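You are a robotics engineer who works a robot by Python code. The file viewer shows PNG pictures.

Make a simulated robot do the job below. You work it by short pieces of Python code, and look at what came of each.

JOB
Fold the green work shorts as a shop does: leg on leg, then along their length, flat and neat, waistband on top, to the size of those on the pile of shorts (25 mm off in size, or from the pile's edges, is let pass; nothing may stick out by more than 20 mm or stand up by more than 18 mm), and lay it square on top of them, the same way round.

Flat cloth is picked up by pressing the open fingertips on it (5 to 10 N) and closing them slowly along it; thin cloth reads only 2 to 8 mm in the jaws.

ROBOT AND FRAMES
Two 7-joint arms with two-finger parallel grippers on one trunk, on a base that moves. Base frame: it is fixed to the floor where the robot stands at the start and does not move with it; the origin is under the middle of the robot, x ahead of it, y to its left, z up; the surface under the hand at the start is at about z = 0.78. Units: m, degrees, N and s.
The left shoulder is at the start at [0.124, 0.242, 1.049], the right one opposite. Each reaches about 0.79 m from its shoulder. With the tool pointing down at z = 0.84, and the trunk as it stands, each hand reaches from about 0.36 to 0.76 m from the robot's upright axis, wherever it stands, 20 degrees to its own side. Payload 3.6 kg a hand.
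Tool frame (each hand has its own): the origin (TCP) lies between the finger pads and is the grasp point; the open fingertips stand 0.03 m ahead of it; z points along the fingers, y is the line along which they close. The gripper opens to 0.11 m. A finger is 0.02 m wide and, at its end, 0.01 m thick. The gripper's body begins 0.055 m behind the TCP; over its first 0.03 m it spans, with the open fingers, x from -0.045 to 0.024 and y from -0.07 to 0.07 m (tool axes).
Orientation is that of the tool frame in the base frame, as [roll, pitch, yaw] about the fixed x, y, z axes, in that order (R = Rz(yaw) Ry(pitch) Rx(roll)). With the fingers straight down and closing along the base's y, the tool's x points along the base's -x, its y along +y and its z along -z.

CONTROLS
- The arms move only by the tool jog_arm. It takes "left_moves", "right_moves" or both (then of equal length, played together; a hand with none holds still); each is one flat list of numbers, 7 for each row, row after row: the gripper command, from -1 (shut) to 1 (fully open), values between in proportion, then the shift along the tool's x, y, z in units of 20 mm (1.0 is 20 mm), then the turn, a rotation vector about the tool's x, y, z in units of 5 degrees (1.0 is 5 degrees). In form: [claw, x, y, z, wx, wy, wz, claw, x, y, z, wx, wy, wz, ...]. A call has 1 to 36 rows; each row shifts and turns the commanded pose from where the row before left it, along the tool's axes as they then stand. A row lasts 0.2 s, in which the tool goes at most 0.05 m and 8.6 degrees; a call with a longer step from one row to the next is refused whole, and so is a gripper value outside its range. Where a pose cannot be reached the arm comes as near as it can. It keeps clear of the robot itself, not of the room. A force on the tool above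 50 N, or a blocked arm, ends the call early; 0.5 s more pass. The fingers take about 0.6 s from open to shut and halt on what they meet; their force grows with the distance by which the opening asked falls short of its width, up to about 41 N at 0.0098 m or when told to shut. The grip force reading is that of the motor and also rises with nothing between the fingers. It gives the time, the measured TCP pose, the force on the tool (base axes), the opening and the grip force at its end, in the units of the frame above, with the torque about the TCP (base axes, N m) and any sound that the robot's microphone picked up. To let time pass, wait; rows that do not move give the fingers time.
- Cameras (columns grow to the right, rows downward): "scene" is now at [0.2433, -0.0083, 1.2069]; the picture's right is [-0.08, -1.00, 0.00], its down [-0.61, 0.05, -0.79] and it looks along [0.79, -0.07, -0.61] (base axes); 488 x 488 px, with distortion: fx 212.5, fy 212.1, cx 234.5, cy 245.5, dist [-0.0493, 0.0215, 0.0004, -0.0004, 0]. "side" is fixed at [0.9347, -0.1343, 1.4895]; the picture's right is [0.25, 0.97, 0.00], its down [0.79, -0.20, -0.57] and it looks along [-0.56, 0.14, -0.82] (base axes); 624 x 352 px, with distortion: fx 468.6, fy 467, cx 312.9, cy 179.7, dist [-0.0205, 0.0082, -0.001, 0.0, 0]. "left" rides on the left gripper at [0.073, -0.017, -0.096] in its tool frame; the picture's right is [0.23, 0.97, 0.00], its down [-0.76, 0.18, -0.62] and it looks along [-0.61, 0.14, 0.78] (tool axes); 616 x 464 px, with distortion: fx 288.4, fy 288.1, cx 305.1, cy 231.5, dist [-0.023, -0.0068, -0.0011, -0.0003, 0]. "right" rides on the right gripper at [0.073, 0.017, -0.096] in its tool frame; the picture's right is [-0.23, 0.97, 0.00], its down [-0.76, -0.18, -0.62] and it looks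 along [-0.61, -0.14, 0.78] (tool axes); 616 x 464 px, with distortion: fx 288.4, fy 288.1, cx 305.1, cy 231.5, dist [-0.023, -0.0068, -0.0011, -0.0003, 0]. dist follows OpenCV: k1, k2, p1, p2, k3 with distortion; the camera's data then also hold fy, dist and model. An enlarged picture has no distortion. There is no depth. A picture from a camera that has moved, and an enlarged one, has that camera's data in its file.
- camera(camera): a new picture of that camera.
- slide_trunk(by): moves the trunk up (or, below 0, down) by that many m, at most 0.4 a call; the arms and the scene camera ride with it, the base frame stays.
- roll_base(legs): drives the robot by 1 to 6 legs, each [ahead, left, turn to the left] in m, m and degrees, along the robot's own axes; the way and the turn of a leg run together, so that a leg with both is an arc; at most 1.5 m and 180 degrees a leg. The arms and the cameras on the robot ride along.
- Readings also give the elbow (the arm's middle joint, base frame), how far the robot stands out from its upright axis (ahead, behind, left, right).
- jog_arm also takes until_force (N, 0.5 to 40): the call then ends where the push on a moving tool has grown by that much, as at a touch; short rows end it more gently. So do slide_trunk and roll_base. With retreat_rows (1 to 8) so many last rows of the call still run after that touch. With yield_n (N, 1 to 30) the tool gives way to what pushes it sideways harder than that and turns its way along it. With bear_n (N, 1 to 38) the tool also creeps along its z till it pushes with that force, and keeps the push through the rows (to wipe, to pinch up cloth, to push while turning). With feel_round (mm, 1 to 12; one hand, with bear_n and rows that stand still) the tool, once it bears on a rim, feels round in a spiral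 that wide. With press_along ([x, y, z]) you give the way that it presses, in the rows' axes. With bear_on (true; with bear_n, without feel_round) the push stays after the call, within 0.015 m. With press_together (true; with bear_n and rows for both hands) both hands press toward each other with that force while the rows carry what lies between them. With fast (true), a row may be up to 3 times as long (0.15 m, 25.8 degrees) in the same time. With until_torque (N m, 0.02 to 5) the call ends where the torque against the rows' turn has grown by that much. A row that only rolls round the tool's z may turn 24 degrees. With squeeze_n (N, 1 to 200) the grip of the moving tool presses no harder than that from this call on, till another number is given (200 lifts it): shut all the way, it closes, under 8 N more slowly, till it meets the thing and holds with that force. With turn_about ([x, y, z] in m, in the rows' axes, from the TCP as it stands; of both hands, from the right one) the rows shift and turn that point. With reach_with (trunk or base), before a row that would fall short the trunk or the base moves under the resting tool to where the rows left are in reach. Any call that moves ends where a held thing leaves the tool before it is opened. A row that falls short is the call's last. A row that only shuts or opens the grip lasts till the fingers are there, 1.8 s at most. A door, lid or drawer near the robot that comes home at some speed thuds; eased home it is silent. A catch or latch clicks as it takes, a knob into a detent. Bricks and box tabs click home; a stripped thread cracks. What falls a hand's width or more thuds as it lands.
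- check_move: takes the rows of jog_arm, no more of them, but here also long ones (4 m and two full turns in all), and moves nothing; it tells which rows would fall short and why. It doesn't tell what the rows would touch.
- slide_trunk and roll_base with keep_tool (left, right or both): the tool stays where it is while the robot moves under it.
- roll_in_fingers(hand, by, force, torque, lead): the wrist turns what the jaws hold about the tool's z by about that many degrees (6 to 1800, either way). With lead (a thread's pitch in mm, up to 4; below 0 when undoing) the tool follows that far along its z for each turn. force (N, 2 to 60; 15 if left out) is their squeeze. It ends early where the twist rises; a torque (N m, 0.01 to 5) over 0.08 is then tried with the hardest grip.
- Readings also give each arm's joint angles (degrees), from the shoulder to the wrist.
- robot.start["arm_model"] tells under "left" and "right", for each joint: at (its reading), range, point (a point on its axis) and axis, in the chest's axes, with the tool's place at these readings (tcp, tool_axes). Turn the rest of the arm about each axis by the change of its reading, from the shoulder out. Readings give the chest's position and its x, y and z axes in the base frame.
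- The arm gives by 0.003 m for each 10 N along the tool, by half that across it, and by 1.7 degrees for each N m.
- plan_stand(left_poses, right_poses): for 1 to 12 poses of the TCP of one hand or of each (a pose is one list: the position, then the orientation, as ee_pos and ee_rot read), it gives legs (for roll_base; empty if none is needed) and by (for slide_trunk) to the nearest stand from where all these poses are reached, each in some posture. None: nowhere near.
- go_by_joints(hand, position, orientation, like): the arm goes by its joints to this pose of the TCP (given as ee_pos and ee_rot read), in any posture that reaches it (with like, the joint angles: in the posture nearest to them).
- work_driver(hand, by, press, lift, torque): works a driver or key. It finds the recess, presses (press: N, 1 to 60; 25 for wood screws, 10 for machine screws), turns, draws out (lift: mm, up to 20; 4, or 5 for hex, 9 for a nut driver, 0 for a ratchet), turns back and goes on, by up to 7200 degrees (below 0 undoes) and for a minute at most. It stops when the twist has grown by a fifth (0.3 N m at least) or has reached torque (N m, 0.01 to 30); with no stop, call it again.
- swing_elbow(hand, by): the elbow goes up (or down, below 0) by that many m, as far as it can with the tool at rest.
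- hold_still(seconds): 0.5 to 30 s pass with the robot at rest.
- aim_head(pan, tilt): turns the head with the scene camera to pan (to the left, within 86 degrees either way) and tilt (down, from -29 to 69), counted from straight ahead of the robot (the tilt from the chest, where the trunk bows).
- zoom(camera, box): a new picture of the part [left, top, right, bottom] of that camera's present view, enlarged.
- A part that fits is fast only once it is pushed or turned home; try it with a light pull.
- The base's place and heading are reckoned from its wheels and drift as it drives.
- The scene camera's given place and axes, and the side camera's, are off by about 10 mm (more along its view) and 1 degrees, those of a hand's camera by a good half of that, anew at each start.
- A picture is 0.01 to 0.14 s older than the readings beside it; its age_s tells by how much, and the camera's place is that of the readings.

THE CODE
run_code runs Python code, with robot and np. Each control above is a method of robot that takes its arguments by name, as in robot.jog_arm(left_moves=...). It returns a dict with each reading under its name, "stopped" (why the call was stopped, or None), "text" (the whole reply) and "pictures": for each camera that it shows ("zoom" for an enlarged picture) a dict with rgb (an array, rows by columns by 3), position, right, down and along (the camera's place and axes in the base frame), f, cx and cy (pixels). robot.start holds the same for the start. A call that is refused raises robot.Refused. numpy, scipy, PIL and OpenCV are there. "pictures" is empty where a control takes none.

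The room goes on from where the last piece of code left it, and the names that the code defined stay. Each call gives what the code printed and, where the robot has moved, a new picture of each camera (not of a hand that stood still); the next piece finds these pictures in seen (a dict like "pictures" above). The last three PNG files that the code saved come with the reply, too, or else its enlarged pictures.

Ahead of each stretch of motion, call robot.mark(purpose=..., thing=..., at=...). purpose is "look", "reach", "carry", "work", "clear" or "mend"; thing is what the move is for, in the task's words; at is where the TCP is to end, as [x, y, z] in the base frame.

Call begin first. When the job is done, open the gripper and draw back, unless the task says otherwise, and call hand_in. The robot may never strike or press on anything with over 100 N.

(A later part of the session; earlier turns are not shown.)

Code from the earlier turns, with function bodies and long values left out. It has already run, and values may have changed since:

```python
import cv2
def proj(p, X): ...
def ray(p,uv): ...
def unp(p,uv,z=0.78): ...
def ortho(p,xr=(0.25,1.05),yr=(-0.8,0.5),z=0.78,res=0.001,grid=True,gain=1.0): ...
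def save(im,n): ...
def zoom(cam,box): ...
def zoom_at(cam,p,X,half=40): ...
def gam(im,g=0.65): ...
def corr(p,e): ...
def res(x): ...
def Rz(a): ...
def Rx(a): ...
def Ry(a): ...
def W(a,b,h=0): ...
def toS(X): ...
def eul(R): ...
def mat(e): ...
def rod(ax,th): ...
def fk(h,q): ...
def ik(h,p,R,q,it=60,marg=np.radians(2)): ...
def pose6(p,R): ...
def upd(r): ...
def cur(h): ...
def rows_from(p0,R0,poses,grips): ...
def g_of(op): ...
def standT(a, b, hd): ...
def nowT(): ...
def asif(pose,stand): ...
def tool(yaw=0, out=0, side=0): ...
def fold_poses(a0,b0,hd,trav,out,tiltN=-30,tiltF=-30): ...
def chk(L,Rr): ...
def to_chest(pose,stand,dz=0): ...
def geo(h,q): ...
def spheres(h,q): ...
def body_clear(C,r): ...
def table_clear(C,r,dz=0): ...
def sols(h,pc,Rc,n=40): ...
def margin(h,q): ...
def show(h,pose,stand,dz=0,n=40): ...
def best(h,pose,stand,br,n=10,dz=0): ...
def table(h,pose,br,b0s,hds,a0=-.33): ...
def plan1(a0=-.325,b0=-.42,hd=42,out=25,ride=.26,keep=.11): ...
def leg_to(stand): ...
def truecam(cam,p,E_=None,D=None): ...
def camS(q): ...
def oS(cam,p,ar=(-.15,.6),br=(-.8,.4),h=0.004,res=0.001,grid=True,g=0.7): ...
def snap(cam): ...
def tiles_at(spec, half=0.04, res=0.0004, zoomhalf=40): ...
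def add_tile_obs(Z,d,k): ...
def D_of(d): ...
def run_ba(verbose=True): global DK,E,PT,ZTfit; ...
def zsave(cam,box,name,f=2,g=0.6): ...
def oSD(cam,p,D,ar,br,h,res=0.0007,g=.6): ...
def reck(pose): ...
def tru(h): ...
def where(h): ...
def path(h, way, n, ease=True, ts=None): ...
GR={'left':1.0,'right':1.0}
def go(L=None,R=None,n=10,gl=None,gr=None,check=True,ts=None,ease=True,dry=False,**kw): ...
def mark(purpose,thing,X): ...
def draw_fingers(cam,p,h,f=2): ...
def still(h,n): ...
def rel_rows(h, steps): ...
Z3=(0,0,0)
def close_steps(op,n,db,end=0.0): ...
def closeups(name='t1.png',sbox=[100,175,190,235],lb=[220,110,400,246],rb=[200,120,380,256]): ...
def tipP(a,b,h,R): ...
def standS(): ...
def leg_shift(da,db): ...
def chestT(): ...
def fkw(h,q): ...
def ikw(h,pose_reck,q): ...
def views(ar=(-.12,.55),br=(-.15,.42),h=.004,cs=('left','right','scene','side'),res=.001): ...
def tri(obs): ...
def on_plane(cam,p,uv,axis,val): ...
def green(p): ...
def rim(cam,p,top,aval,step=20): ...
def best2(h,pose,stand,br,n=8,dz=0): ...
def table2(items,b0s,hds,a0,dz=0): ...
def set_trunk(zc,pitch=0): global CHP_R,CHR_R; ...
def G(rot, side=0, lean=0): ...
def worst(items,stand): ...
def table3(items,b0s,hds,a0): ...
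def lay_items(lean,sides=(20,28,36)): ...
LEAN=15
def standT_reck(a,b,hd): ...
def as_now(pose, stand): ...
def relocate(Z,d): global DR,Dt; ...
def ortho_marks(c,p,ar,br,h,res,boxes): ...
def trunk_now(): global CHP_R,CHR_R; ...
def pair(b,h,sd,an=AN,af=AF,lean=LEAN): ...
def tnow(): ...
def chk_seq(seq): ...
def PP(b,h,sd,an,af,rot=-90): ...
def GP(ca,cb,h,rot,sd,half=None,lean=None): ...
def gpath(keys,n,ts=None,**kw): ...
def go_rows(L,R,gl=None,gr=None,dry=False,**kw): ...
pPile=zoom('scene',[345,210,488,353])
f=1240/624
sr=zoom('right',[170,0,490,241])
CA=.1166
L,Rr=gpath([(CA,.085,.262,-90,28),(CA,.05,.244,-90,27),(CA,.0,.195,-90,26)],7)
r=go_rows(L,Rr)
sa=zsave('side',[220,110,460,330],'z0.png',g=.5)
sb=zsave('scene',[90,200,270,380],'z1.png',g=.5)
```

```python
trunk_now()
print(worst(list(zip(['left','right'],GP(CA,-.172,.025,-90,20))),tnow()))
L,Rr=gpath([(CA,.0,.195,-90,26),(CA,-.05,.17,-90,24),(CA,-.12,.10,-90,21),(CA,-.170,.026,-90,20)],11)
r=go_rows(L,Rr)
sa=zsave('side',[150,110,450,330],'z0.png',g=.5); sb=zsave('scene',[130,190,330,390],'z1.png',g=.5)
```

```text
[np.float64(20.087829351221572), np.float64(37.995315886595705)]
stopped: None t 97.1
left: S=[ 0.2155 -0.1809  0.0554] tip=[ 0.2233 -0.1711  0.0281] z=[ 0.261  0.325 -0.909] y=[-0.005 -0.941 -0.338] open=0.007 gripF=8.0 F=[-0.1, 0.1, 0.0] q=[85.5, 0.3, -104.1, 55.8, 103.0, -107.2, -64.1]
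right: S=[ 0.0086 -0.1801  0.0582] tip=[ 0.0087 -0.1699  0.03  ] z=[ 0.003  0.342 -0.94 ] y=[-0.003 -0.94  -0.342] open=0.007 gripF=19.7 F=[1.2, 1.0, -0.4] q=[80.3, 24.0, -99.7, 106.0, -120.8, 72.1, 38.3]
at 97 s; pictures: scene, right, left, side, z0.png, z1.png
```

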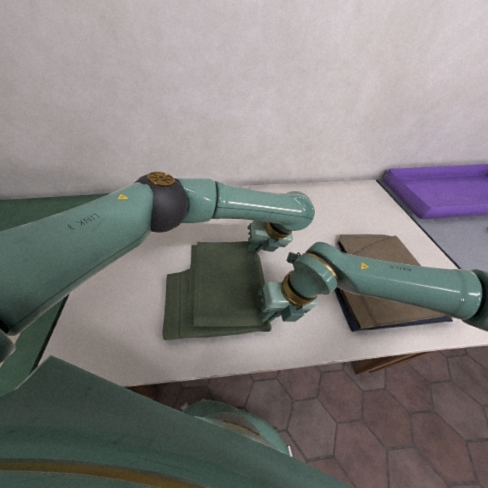

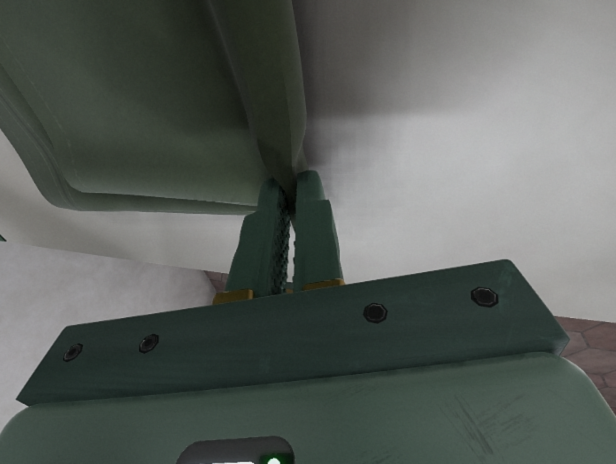

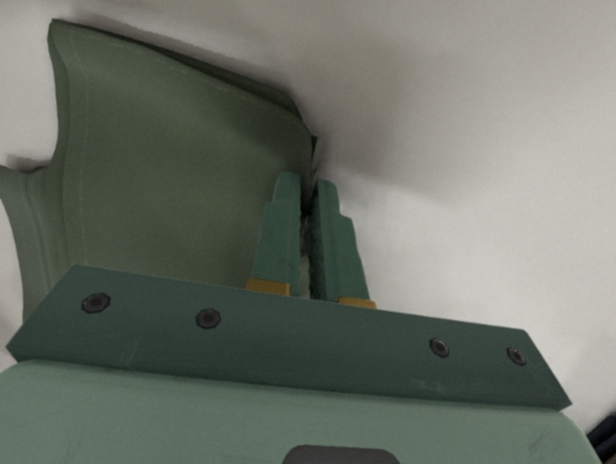

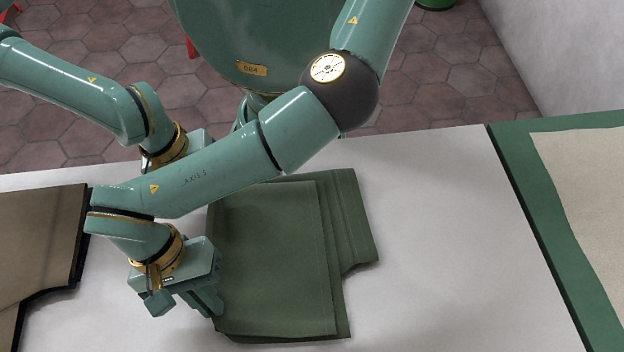

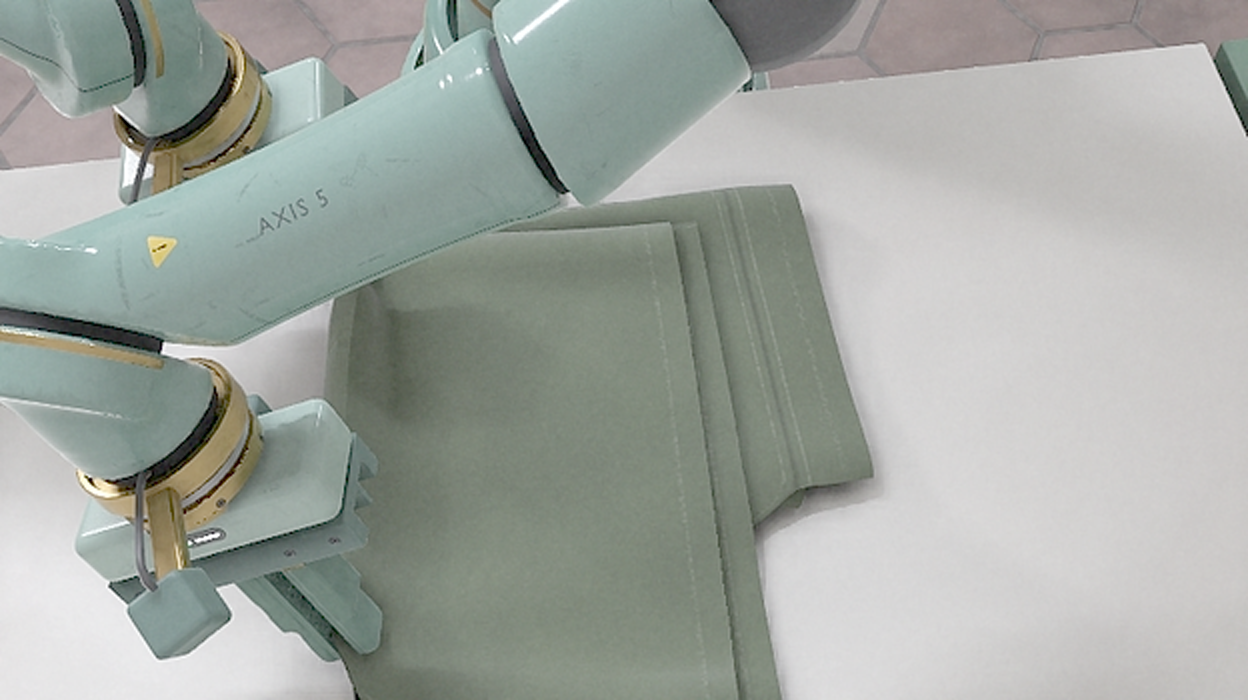

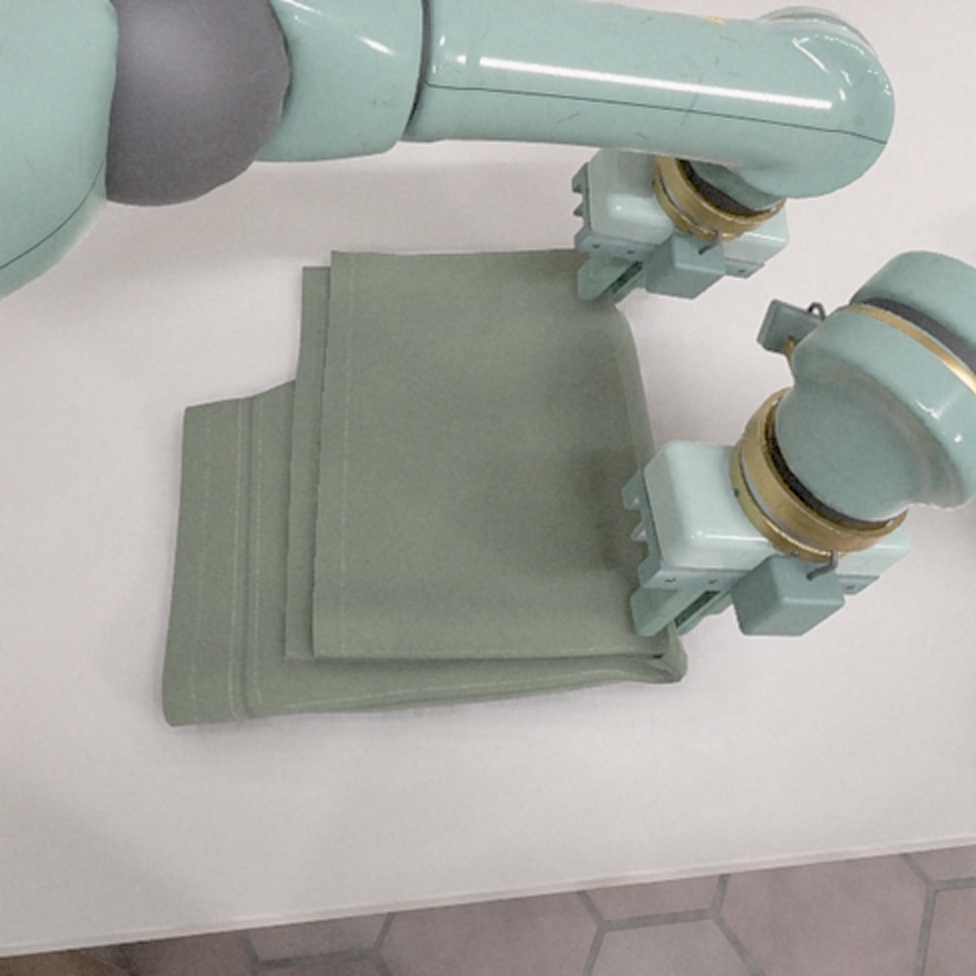

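```python
mark('clear','green work shorts',W(.235,0.0,.10))
n=16
ops=[.014,.021,.027,.032,.036,.040,.044,.048,.052]+[.052]*7
gl=[g_of(o) for o in ops]
r=go(L=[tipP(.2233,-.174,.033,G(-90,20,LEAN)),tipP(.224,-.182,.07,G(-90,18,LEAN)),tipP(.235,-.10,.10,G(-90,8,LEAN)),tipP(.245,.0,.075,G(-90,0,LEAN))],
     R=[tipP(.0087,-.173,.035,G(-90,20,0)),tipP(.01,-.181,.072,G(-90,18,0)),tipP(.03,-.10,.10,G(-90,8,0)),tipP(.05,.0,.078,G(-90,0,0))],n=n,ts=[0,.13,.36,.66,1],gl=gl,gr=gl)
if r:
    Pn=views((-.1,.36),(-.42,.16),.008)
    sb=zsave('scene',[130,190,330,390],'z1.png',g=.5)
```

```text
stopped: None t 100.8
left: S=[ 0.2368 -0.      0.103 ] tip=[ 0.2445 -0.0001  0.074 ] z=[ 0.257 -0.004 -0.966] y=[ 0.002 -1.     0.005] open=0.0519 gripF=0.1 F=[0.1, -0.4, -0.1] q=[86.2, 48.6, -95.0, 105.3, 90.1, -91.4, -67.5]
right: S=[0.0497 0.     0.1077] tip=[0.0496 0.0001 0.0777] z=[-0.003  0.002 -1.   ] y=[-0.    -1.    -0.002] open=0.0515 gripF=0.0 F=[0.0, 0.0, -0.2] q=[91.8, -20.5, -103.6, 76.4, -121.3, 92.8, 46.5]
["left joints allow a turn about the tool's z of: [100.0, -230.0]", "right joints allow a turn about the tool's z of: [140.0, -220.0]"]
at 101 s; pictures: scene, right, left, side, t1.png, t2.png, z1.png
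```

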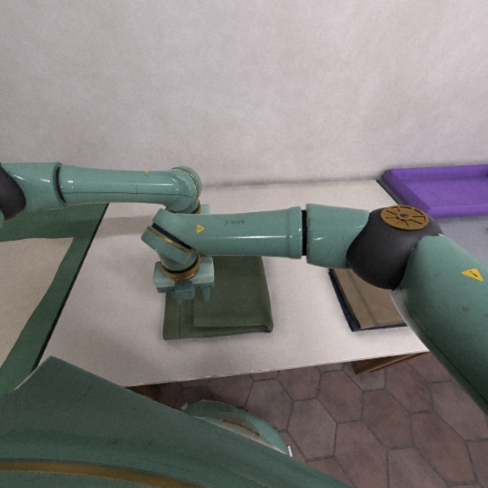

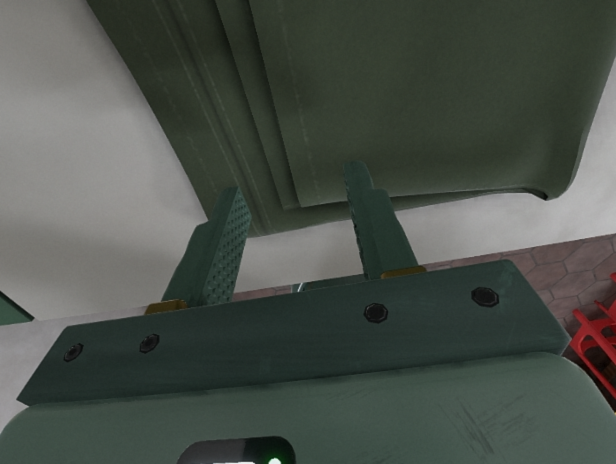

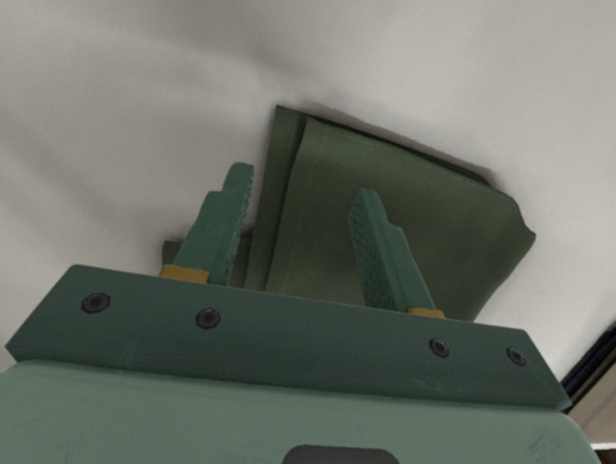

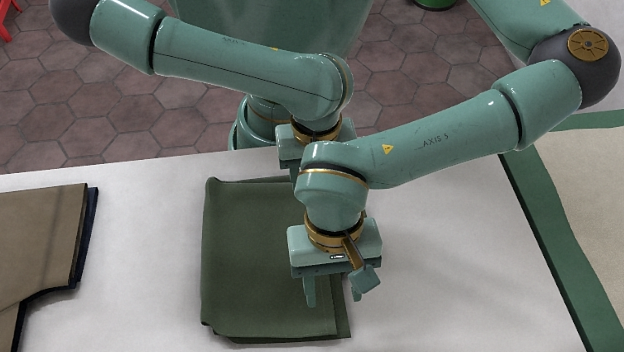

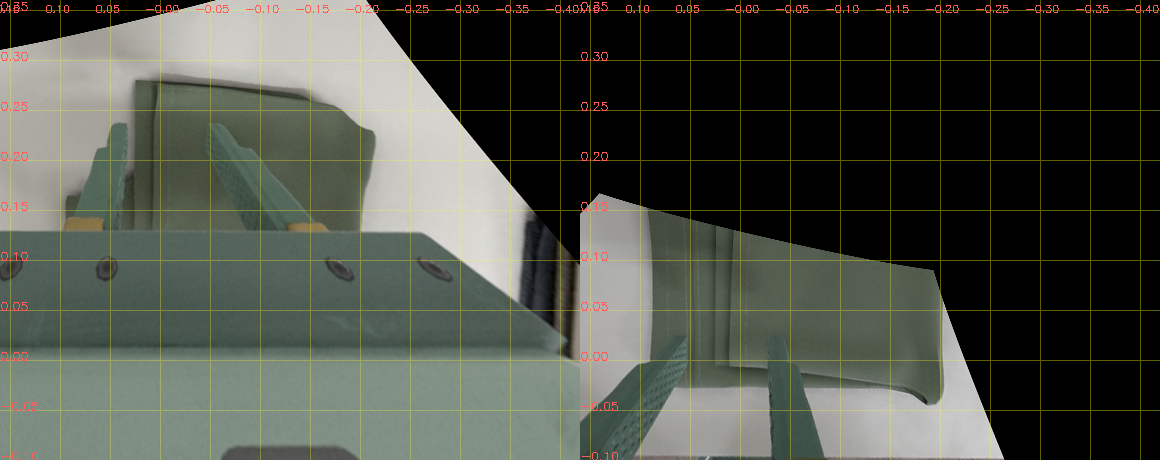

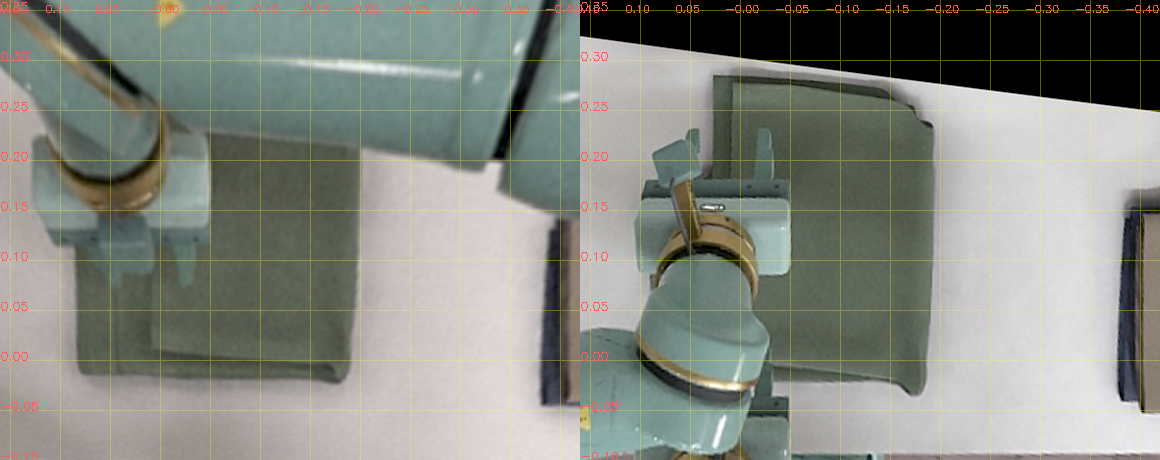

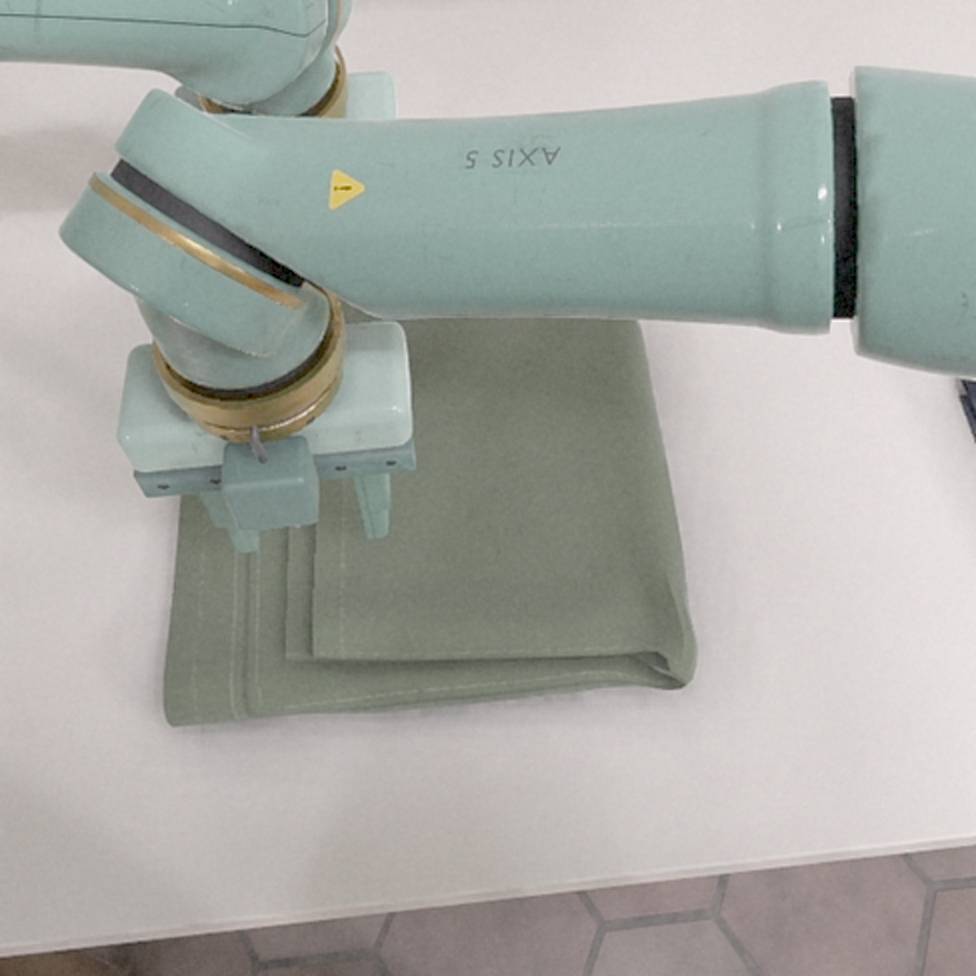

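```python
zr=zsave('right',[220,130,380,250],'z0.png',f=1.6,g=.45)
zs=zsave('scene',[155,285,235,345],'z1.png',f=2,g=.45)
zl=zsave('left',[220,90,380,210],'z2.png',f=1.6,g=.45)
```

```text
at 101 s; pictures: z0.png, z1.png, z2.png
```

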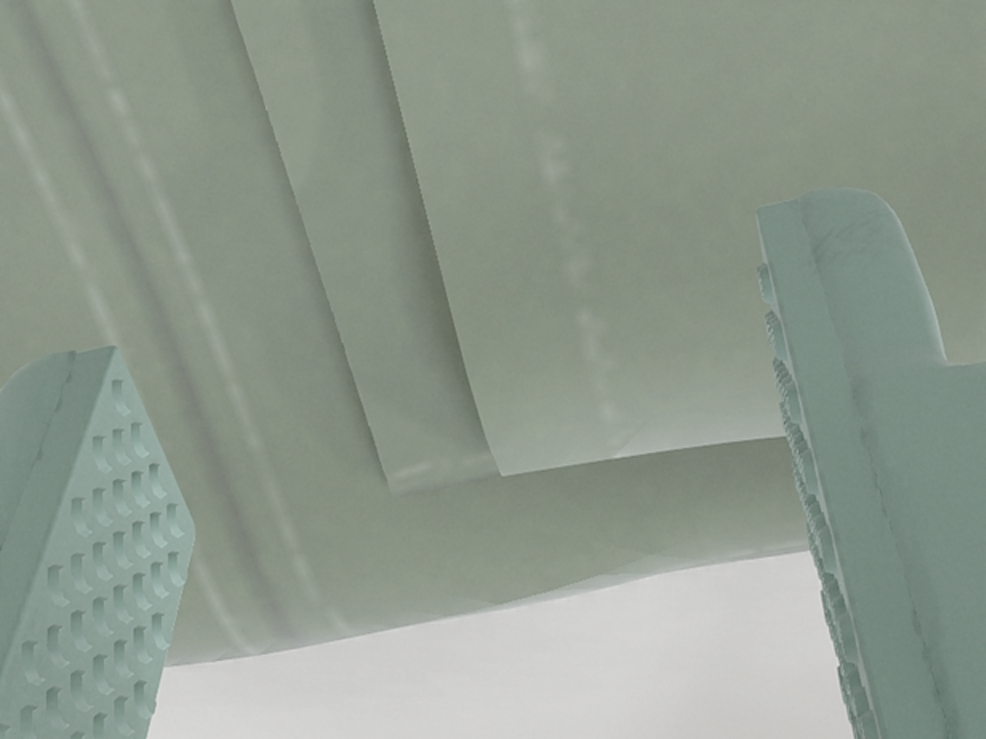

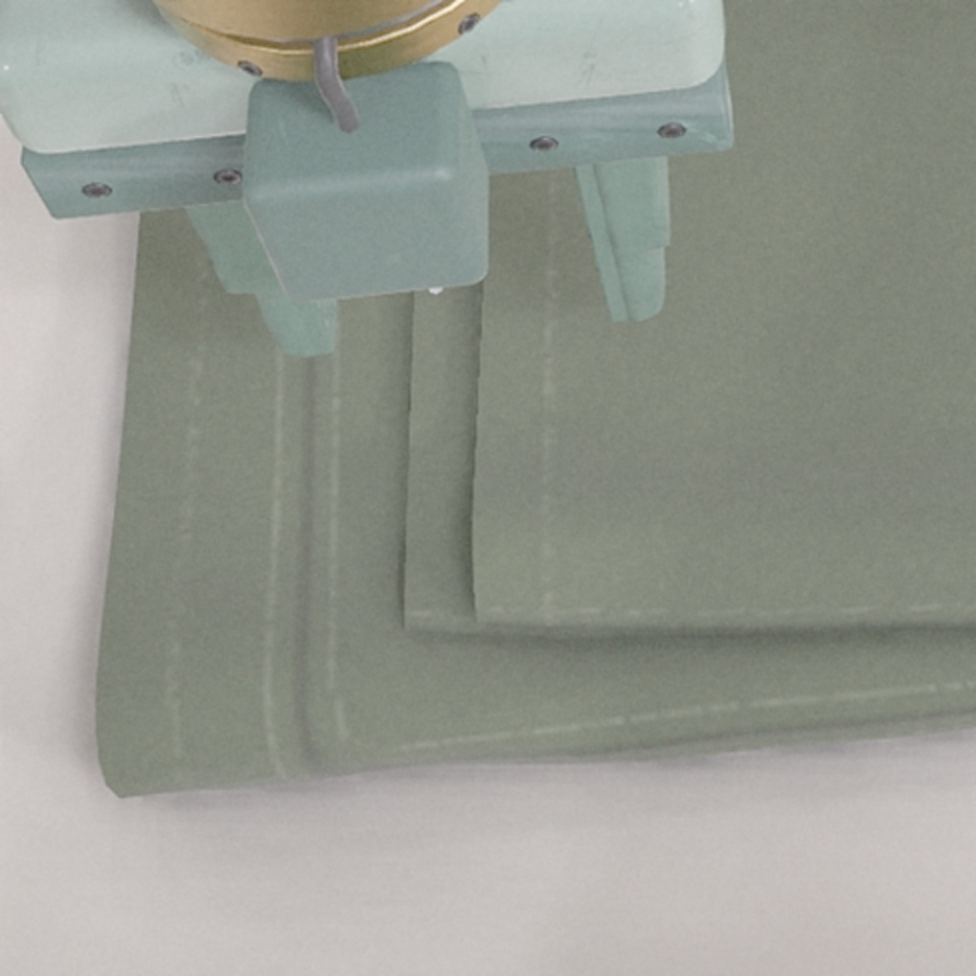

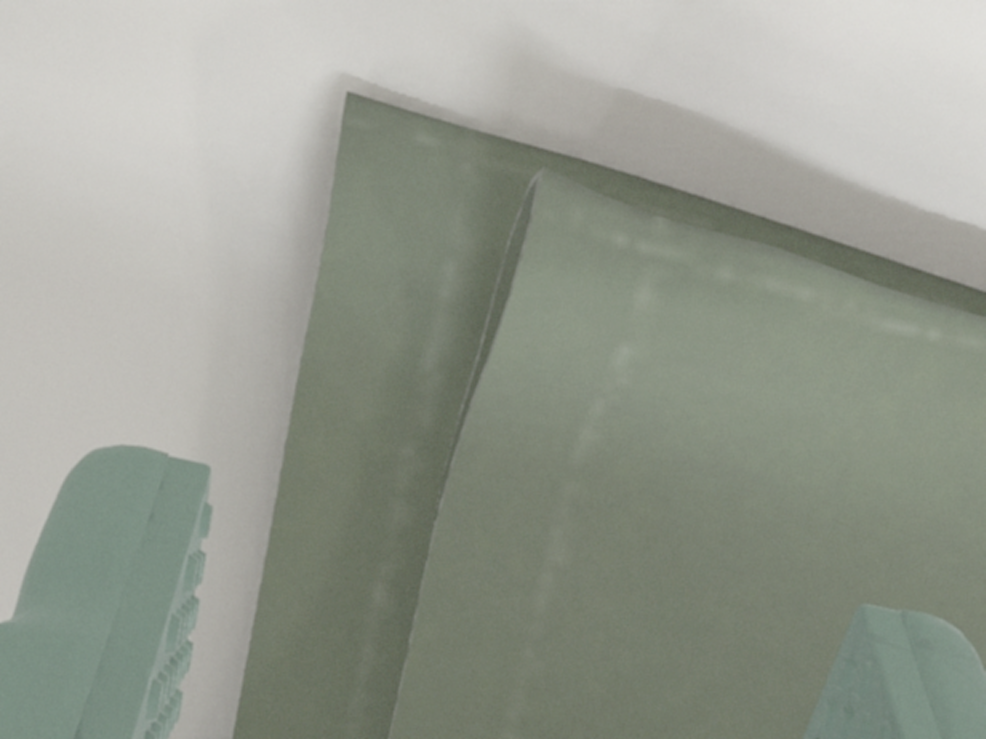

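```python
print('inner leg, inner corner',tri([('right',zr,np.array((390,490))/1.6),('scene',zs,np.array((405,628))/2)]))
print('top leg, inner corner',tri([('right',zr,np.array((502,475))/1.6),('scene',zs,np.array((477,621))/2)]))
print('hem inner leg (right cam)',on_plane('right',zr,np.array([(232,0),(290,180),(345,345)])/1.6,2,.012))
print('hem top leg (right cam)',on_plane('right',zr,np.array([(375,0),(420,190),(465,375)])/1.6,2,.015))
print('left cam inner leg',on_plane('left',zl,np.array([(346,92),(290,420),(235,738)])/1.6,2,.004))
print('left cam top leg',on_plane('left',zl,np.array([(541,170),(450,470),(392,738)])/1.6,2,.008))
```

```text
inner leg, inner corner (array([0.0055, 0.0201, 0.0241]), np.float64(0.0013799555326217327))
top leg, inner corner (array([0.005 , 0.006 , 0.0248]), np.float64(0.0015031587925647906))
hem inner leg (right cam) [[0.0634 0.0237 0.012 ]
 [0.0421 0.024  0.012 ]
 [0.0198 0.024  0.012 ]]
hem top leg (right cam) [[0.0609 0.0081 0.015 ]
 [0.0388 0.0091 0.015 ]
 [0.014  0.0101 0.015 ]]
left cam inner leg [[0.2802 0.0251 0.004 ]
 [0.2435 0.0252 0.004 ]
 [0.2026 0.0254 0.004 ]]
left cam top leg [[0.2771 0.0024 0.008 ]
 [0.2424 0.0056 0.008 ]
 [0.2079 0.0059 0.008 ]]
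at 101 s; pictures: none, as the robot has not moved
```

```python
mark('reach','hems of the green shorts',W(.255,0,.035))
n=6
r=go(L=[tipP(.254,-.0015,.018,G(-90,-4,LEAN))],R=[tipP(.06,.003,.023,G(-90,-2.5,0))],n=n,gl=[g_of(.0485)]+[g_of(.045)]*5,gr=[g_of(.048)]*6)
if r:
    r=upd(robot.jog_arm(left_moves=still('left',8),right_moves=still('right',8),bear_n=6))
    for h in['left','right']: print(where(h),r[h+'_wrist_torque'])
    closeups(sbox=[250,230,410,340],lb=[200,100,420,266],rb=[190,110,410,276])
```

```text
stopped: None t 102.5
left: S=[0.2467 0.0011 0.0469] tip=[ 0.2546 -0.0007  0.018 ] z=[ 0.266 -0.063 -0.962] y=[ 0.001 -0.998  0.066] open=0.0452 gripF=0.0 F=[0.0, 0.0, 0.0] q=[79.6, 47.9, -95.9, 99.5, 80.1, -78.9, -73.0]
right: S=[0.0603 0.0039 0.053 ] tip=[0.0603 0.0026 0.023 ] z=[ 0.    -0.042 -0.999] y=[ 0.005 -0.999  0.042] open=0.0476 gripF=0.1 F=[0.1, -0.1, 0.0] q=[77.6, -23.2, -100.2, 65.7, -138.8, 99.8, 37.4]
["left joints allow a turn about the tool's z of: [100.0, -250.0]", "right joints allow a turn about the tool's z of: [140.0, -210.0]"]
left: S=[0.2494 0.0004 0.0362] tip=[ 0.2574 -0.0014  0.0073] z=[ 0.266 -0.06  -0.962] y=[ 0.    -0.998  0.062] open=0.0452 gripF=0.4 F=[-0.7, 0.5, 5.0] q=[78.3, 46.9, -95.9, 97.3, 78.9, -77.4, -74.1] [0.13, 0.02, 0.01]
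right: S=[0.0605 0.0044 0.043 ] tip=[0.0605 0.0029 0.013 ] z=[ 0.    -0.049 -0.999] y=[ 0.003 -0.999  0.049] open=0.0476 gripF=0.2 F=[-0.2, 0.0, 5.6] q=[76.4, -24.0, -101.2, 63.6, -138.9, 98.8, 37.1] [0.04, 0.06, 0.01]
at 104 s; pictures: scene, right, left, side, t1.png
```

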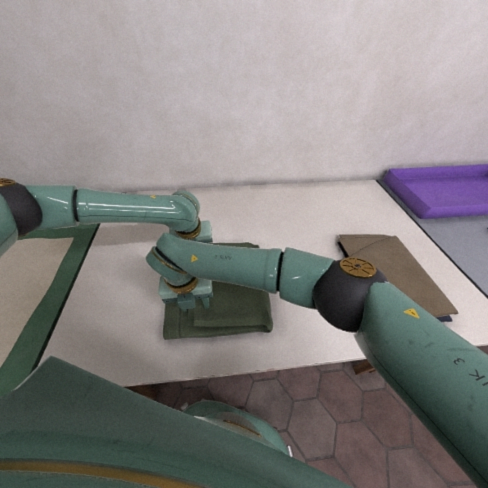

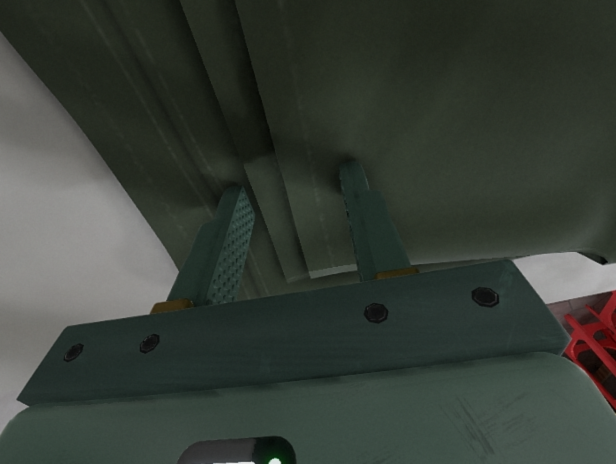

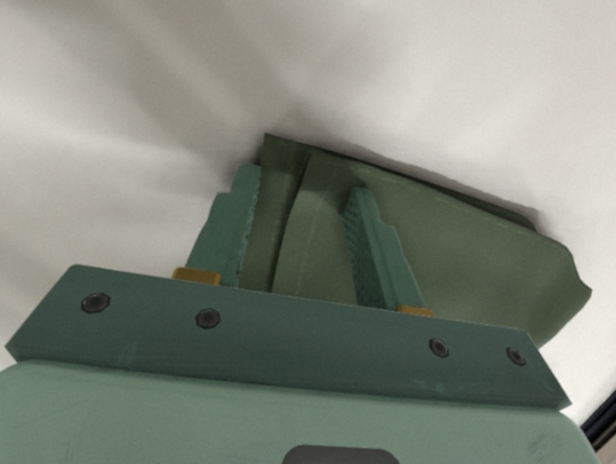

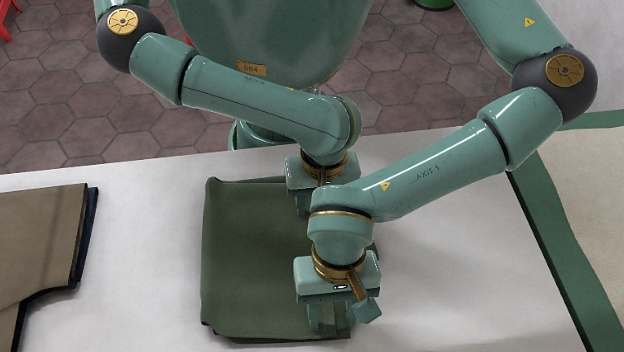

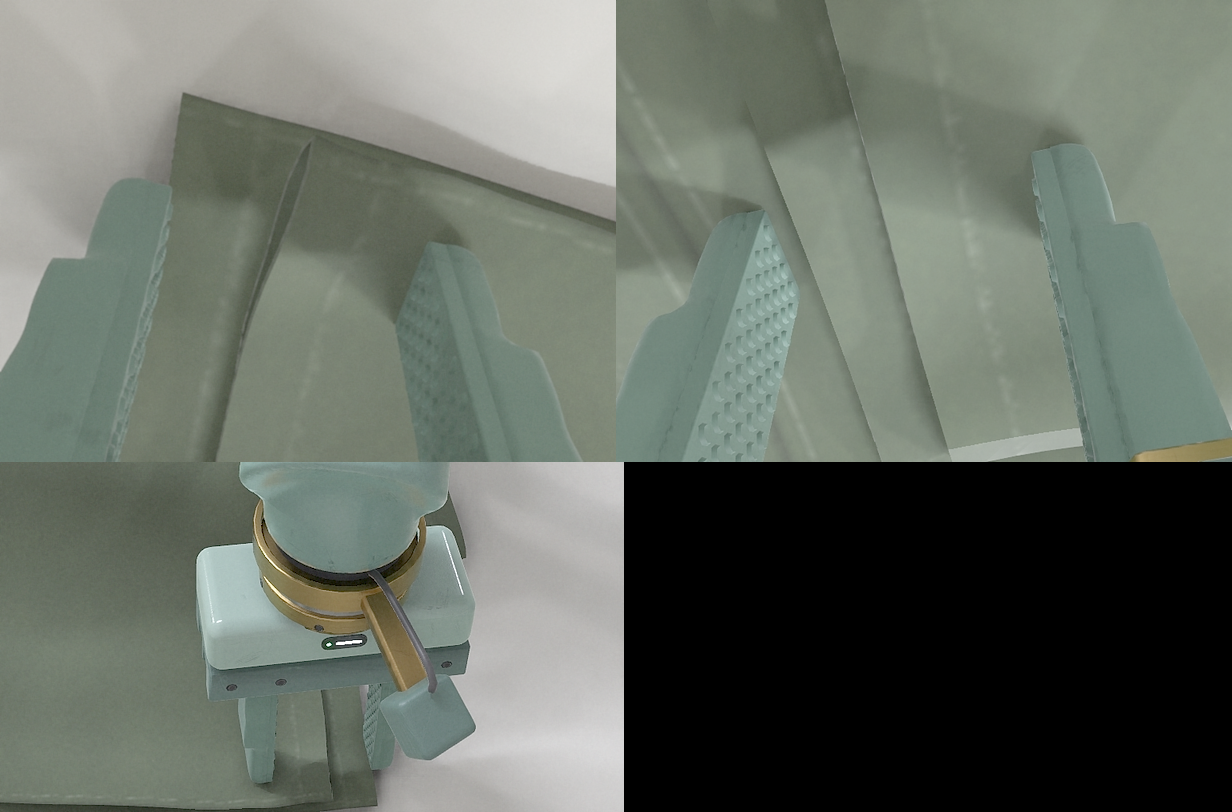

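```python
r=upd(robot.jog_arm(left_moves=rel_rows('left',[(GR['left'],(0,-.0008,0),(1.5,0,0))]+[(GR['left'],Z3,Z3)]*2),right_moves=rel_rows('right',[(GR['right'],(0,-.001,0),(2.0,0,0))]+[(GR['right'],Z3,Z3)]*2),bear_n=6))
for h in['left','right']: print(where(h),r[h+'_wrist_torque'])
def close2(op,n,db):
    ops=np.r_[np.linspace(op,.010,n)[1:],0.0]; prev=np.r_[op,ops[:-1]]; w=np.minimum(prev-ops,.006); w=w/w.sum()
    return [(g_of(o),np.array(db)*k,Z3) for o,k in zip(ops,w)]
r=upd(robot.jog_arm(left_moves=rel_rows('left',close2(.045,8,(0,-.019,0))+[(-1,Z3,Z3)]*2),right_moves=rel_rows('right',close2(.048,8,(0,-.020,0))+[(-1,Z3,Z3)]*2),bear_n=6))
GR.update(left=-1,right=-1); print(r['stopped'])
for h in['left','right']: print(where(h),r[h+'_wrist_torque'])
closeups(sbox=[240,230,400,340],lb=[200,100,420,266],rb=[190,110,410,276])
zs=zsave('scene',[150,265,250,345],'z1.png',f=2,g=.45)
```

```text
left: S=[ 0.2495 -0.0002  0.0356] tip=[ 0.2573 -0.0014  0.0067] z=[ 0.261 -0.04  -0.965] y=[ 0.001 -0.999  0.042] open=0.0452 gripF=0.4 F=[-0.2, 1.1, 5.3] q=[78.7, 46.1, -96.2, 96.6, 80.0, -78.8, -73.9] [0.1, 0.01, -0.01]
right: S=[0.0607 0.0034 0.0433] tip=[0.0608 0.003  0.0133] z=[ 0.005 -0.016 -1.   ] y=[ 0.005 -1.     0.016] open=0.0476 gripF=0.0 F=[-0.1, 0.1, 4.5] q=[76.0, -22.2, -100.2, 65.8, -139.0, 97.4, 37.8] [-0.05, 0.05, -0.02]
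None
left: S=[ 0.2499 -0.0194  0.0354] tip=[ 0.2576 -0.0206  0.0064] z=[ 0.259 -0.039 -0.965] y=[-0.001 -0.999  0.04 ] open=0.0062 gripF=19.2 F=[-2.2, 1.6, 5.7] q=[79.0, 42.8, -96.1, 94.3, 80.7, -79.9, -72.9] [0.04, 0.1, -0.04]
right: S=[ 0.0605 -0.0155  0.0439] tip=[ 0.0607 -0.0159  0.0139] z=[ 0.009 -0.012 -1.   ] y=[ 0.003 -1.     0.012] open=0.0043 gripF=41.3 F=[1.0, 2.9, 6.3] q=[76.8, -18.5, -100.1, 70.0, -138.9, 97.2, 38.4] [-0.01, -0.05, 0.02]
at 107 s; pictures: scene, right, left, side, t1.png, z1.png
```

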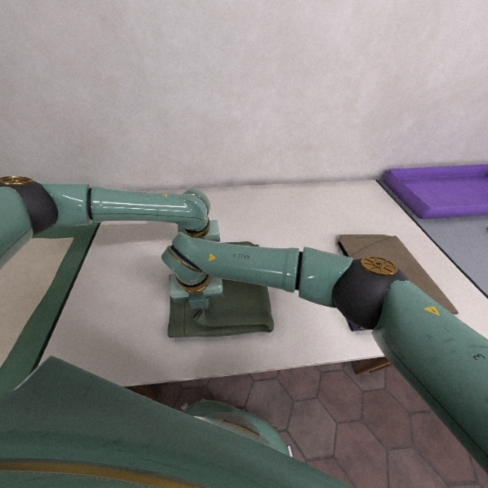

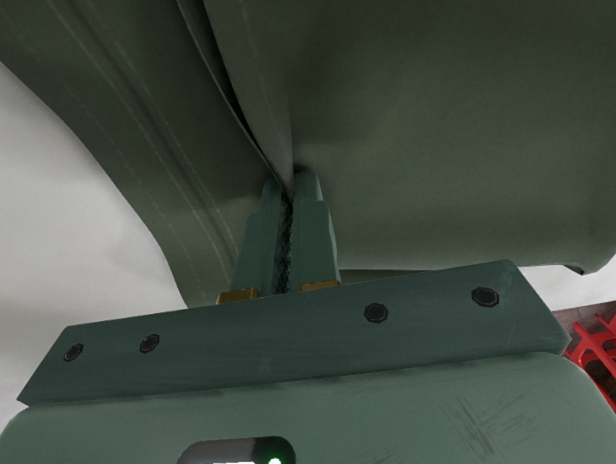

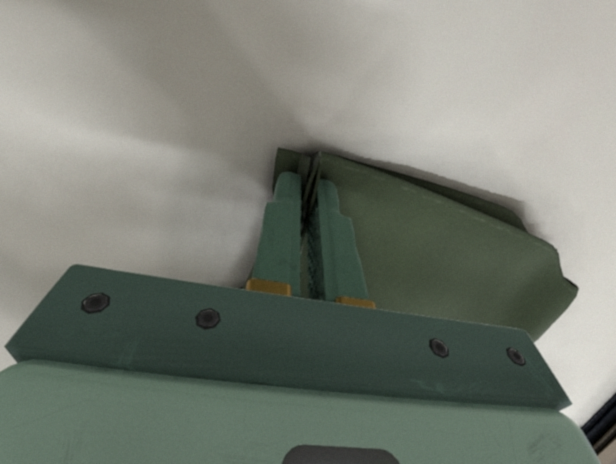

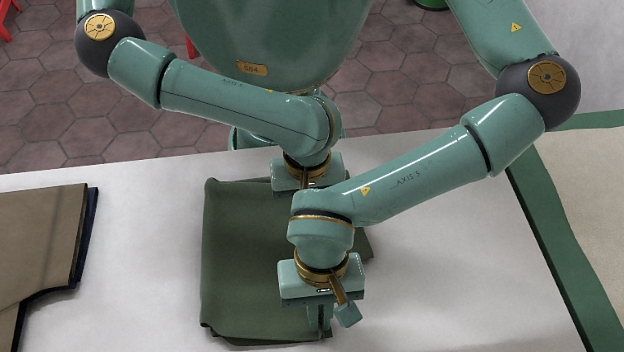

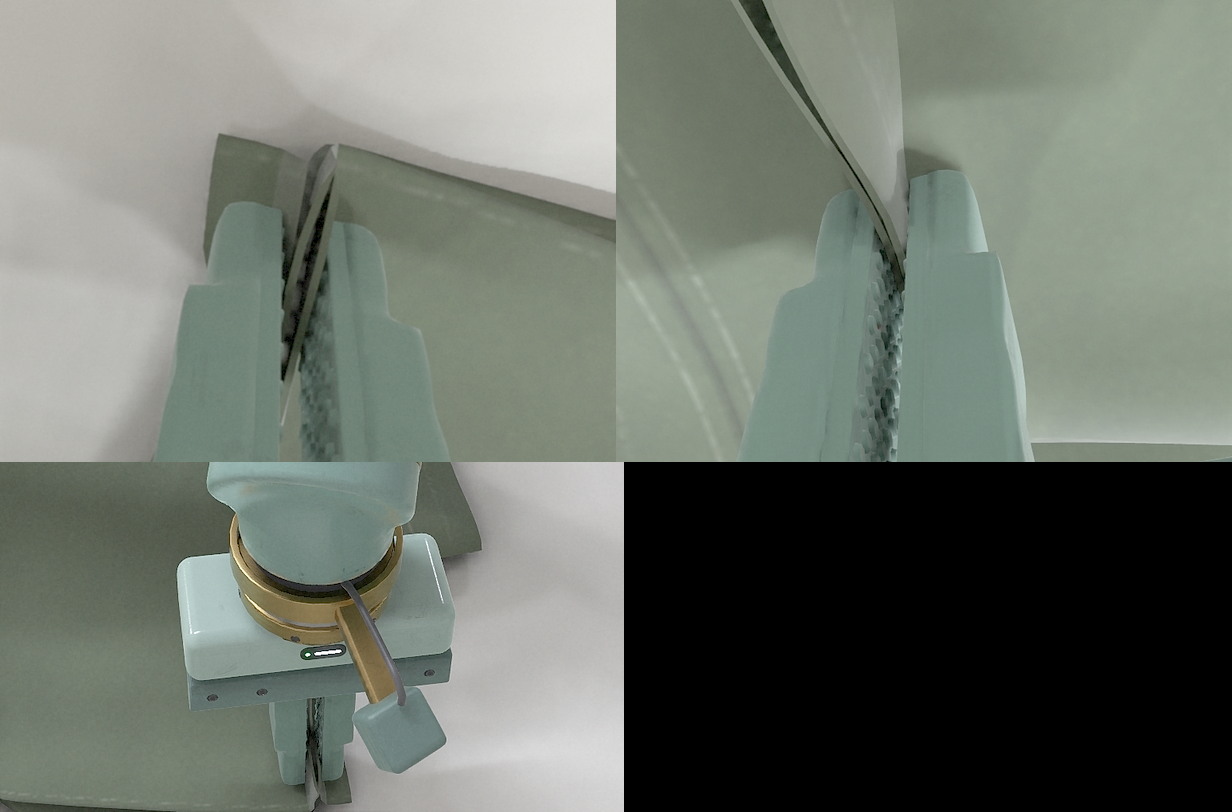

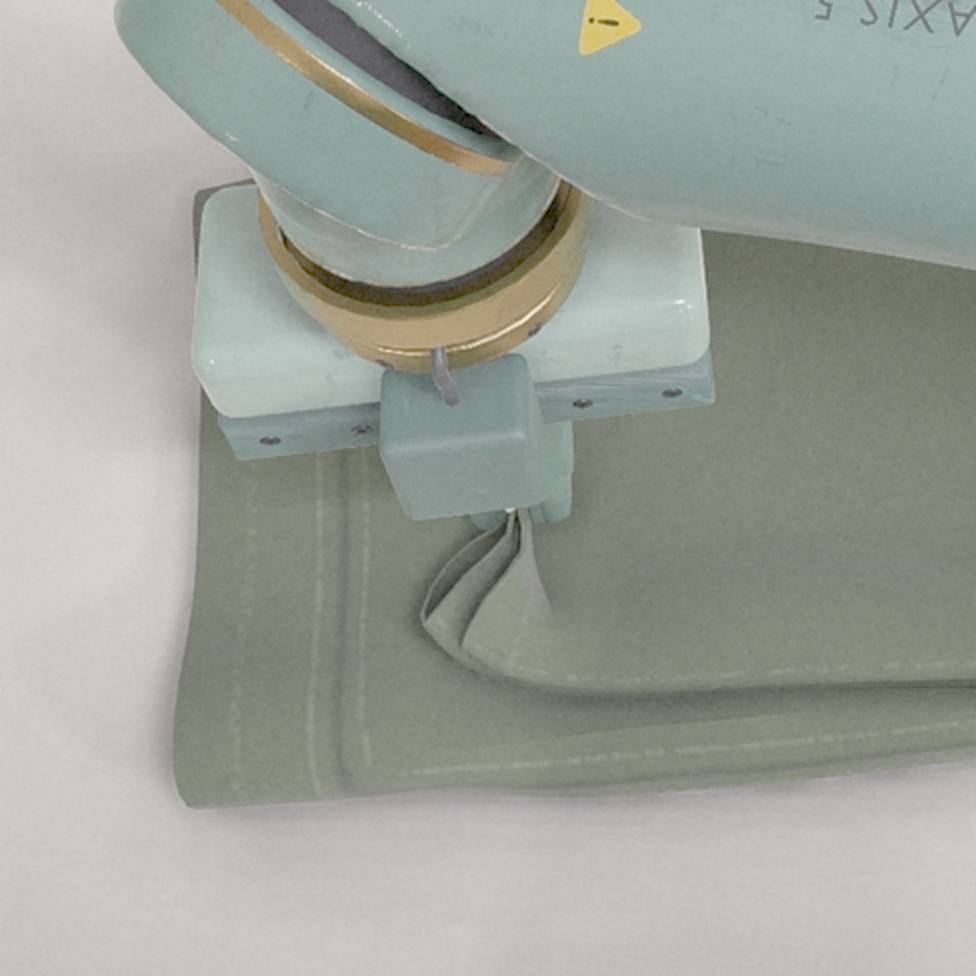

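```python
mark('mend','open the legs out to the right, which turns the strip over',W(.257,-.37,.07))
n=9
r=go(L=[tipP(.2576,-.035,.05,G(-90,-2,LEAN)),tipP(.2565,-.085,.115,G(-90,0,LEAN)),tipP(.256,-.135,.148,G(-90,2,LEAN))],
     R=[tipP(.061,-.032,.056,G(-90,0,0)),tipP(.062,-.083,.12,G(-90,1,0)),tipP(.062,-.133,.152,G(-90,2,0))],n=n,ts=[0,.3,.68,1])
zs=zsave('scene',[150,220,330,380],'z0.png',f=2,g=.5); sa=zsave('side',[170,150,430,352],'z1.png',g=.5)
```

```text
stopped: None t 110.0
left: S=[ 0.2483 -0.1366  0.1744] tip=[ 0.2562 -0.1355  0.1455] z=[ 0.264  0.034 -0.964] y=[ 0.006 -0.999 -0.034] open=0.0062 gripF=18.6 F=[-0.1, -0.2, -0.5] q=[95.9, 24.0, -94.0, 84.7, 104.7, -103.1, -61.8]
right: S=[ 0.0626 -0.1361  0.1791] tip=[ 0.0624 -0.135   0.1491] z=[-0.005  0.037 -0.999] y=[ 0.001 -0.999 -0.037] open=0.0039 gripF=41.2 F=[0.2, 0.4, -0.4] q=[93.4, 4.5, -90.2, 95.0, -128.1, 106.7, 32.7]
["left joints allow a turn about the tool's z of: [110.0, -250.0]", "right joints allow a turn about the tool's z of: [160.0, -210.0]"]
at 110 s; pictures: scene, right, left, side, z0.png, z1.png
```

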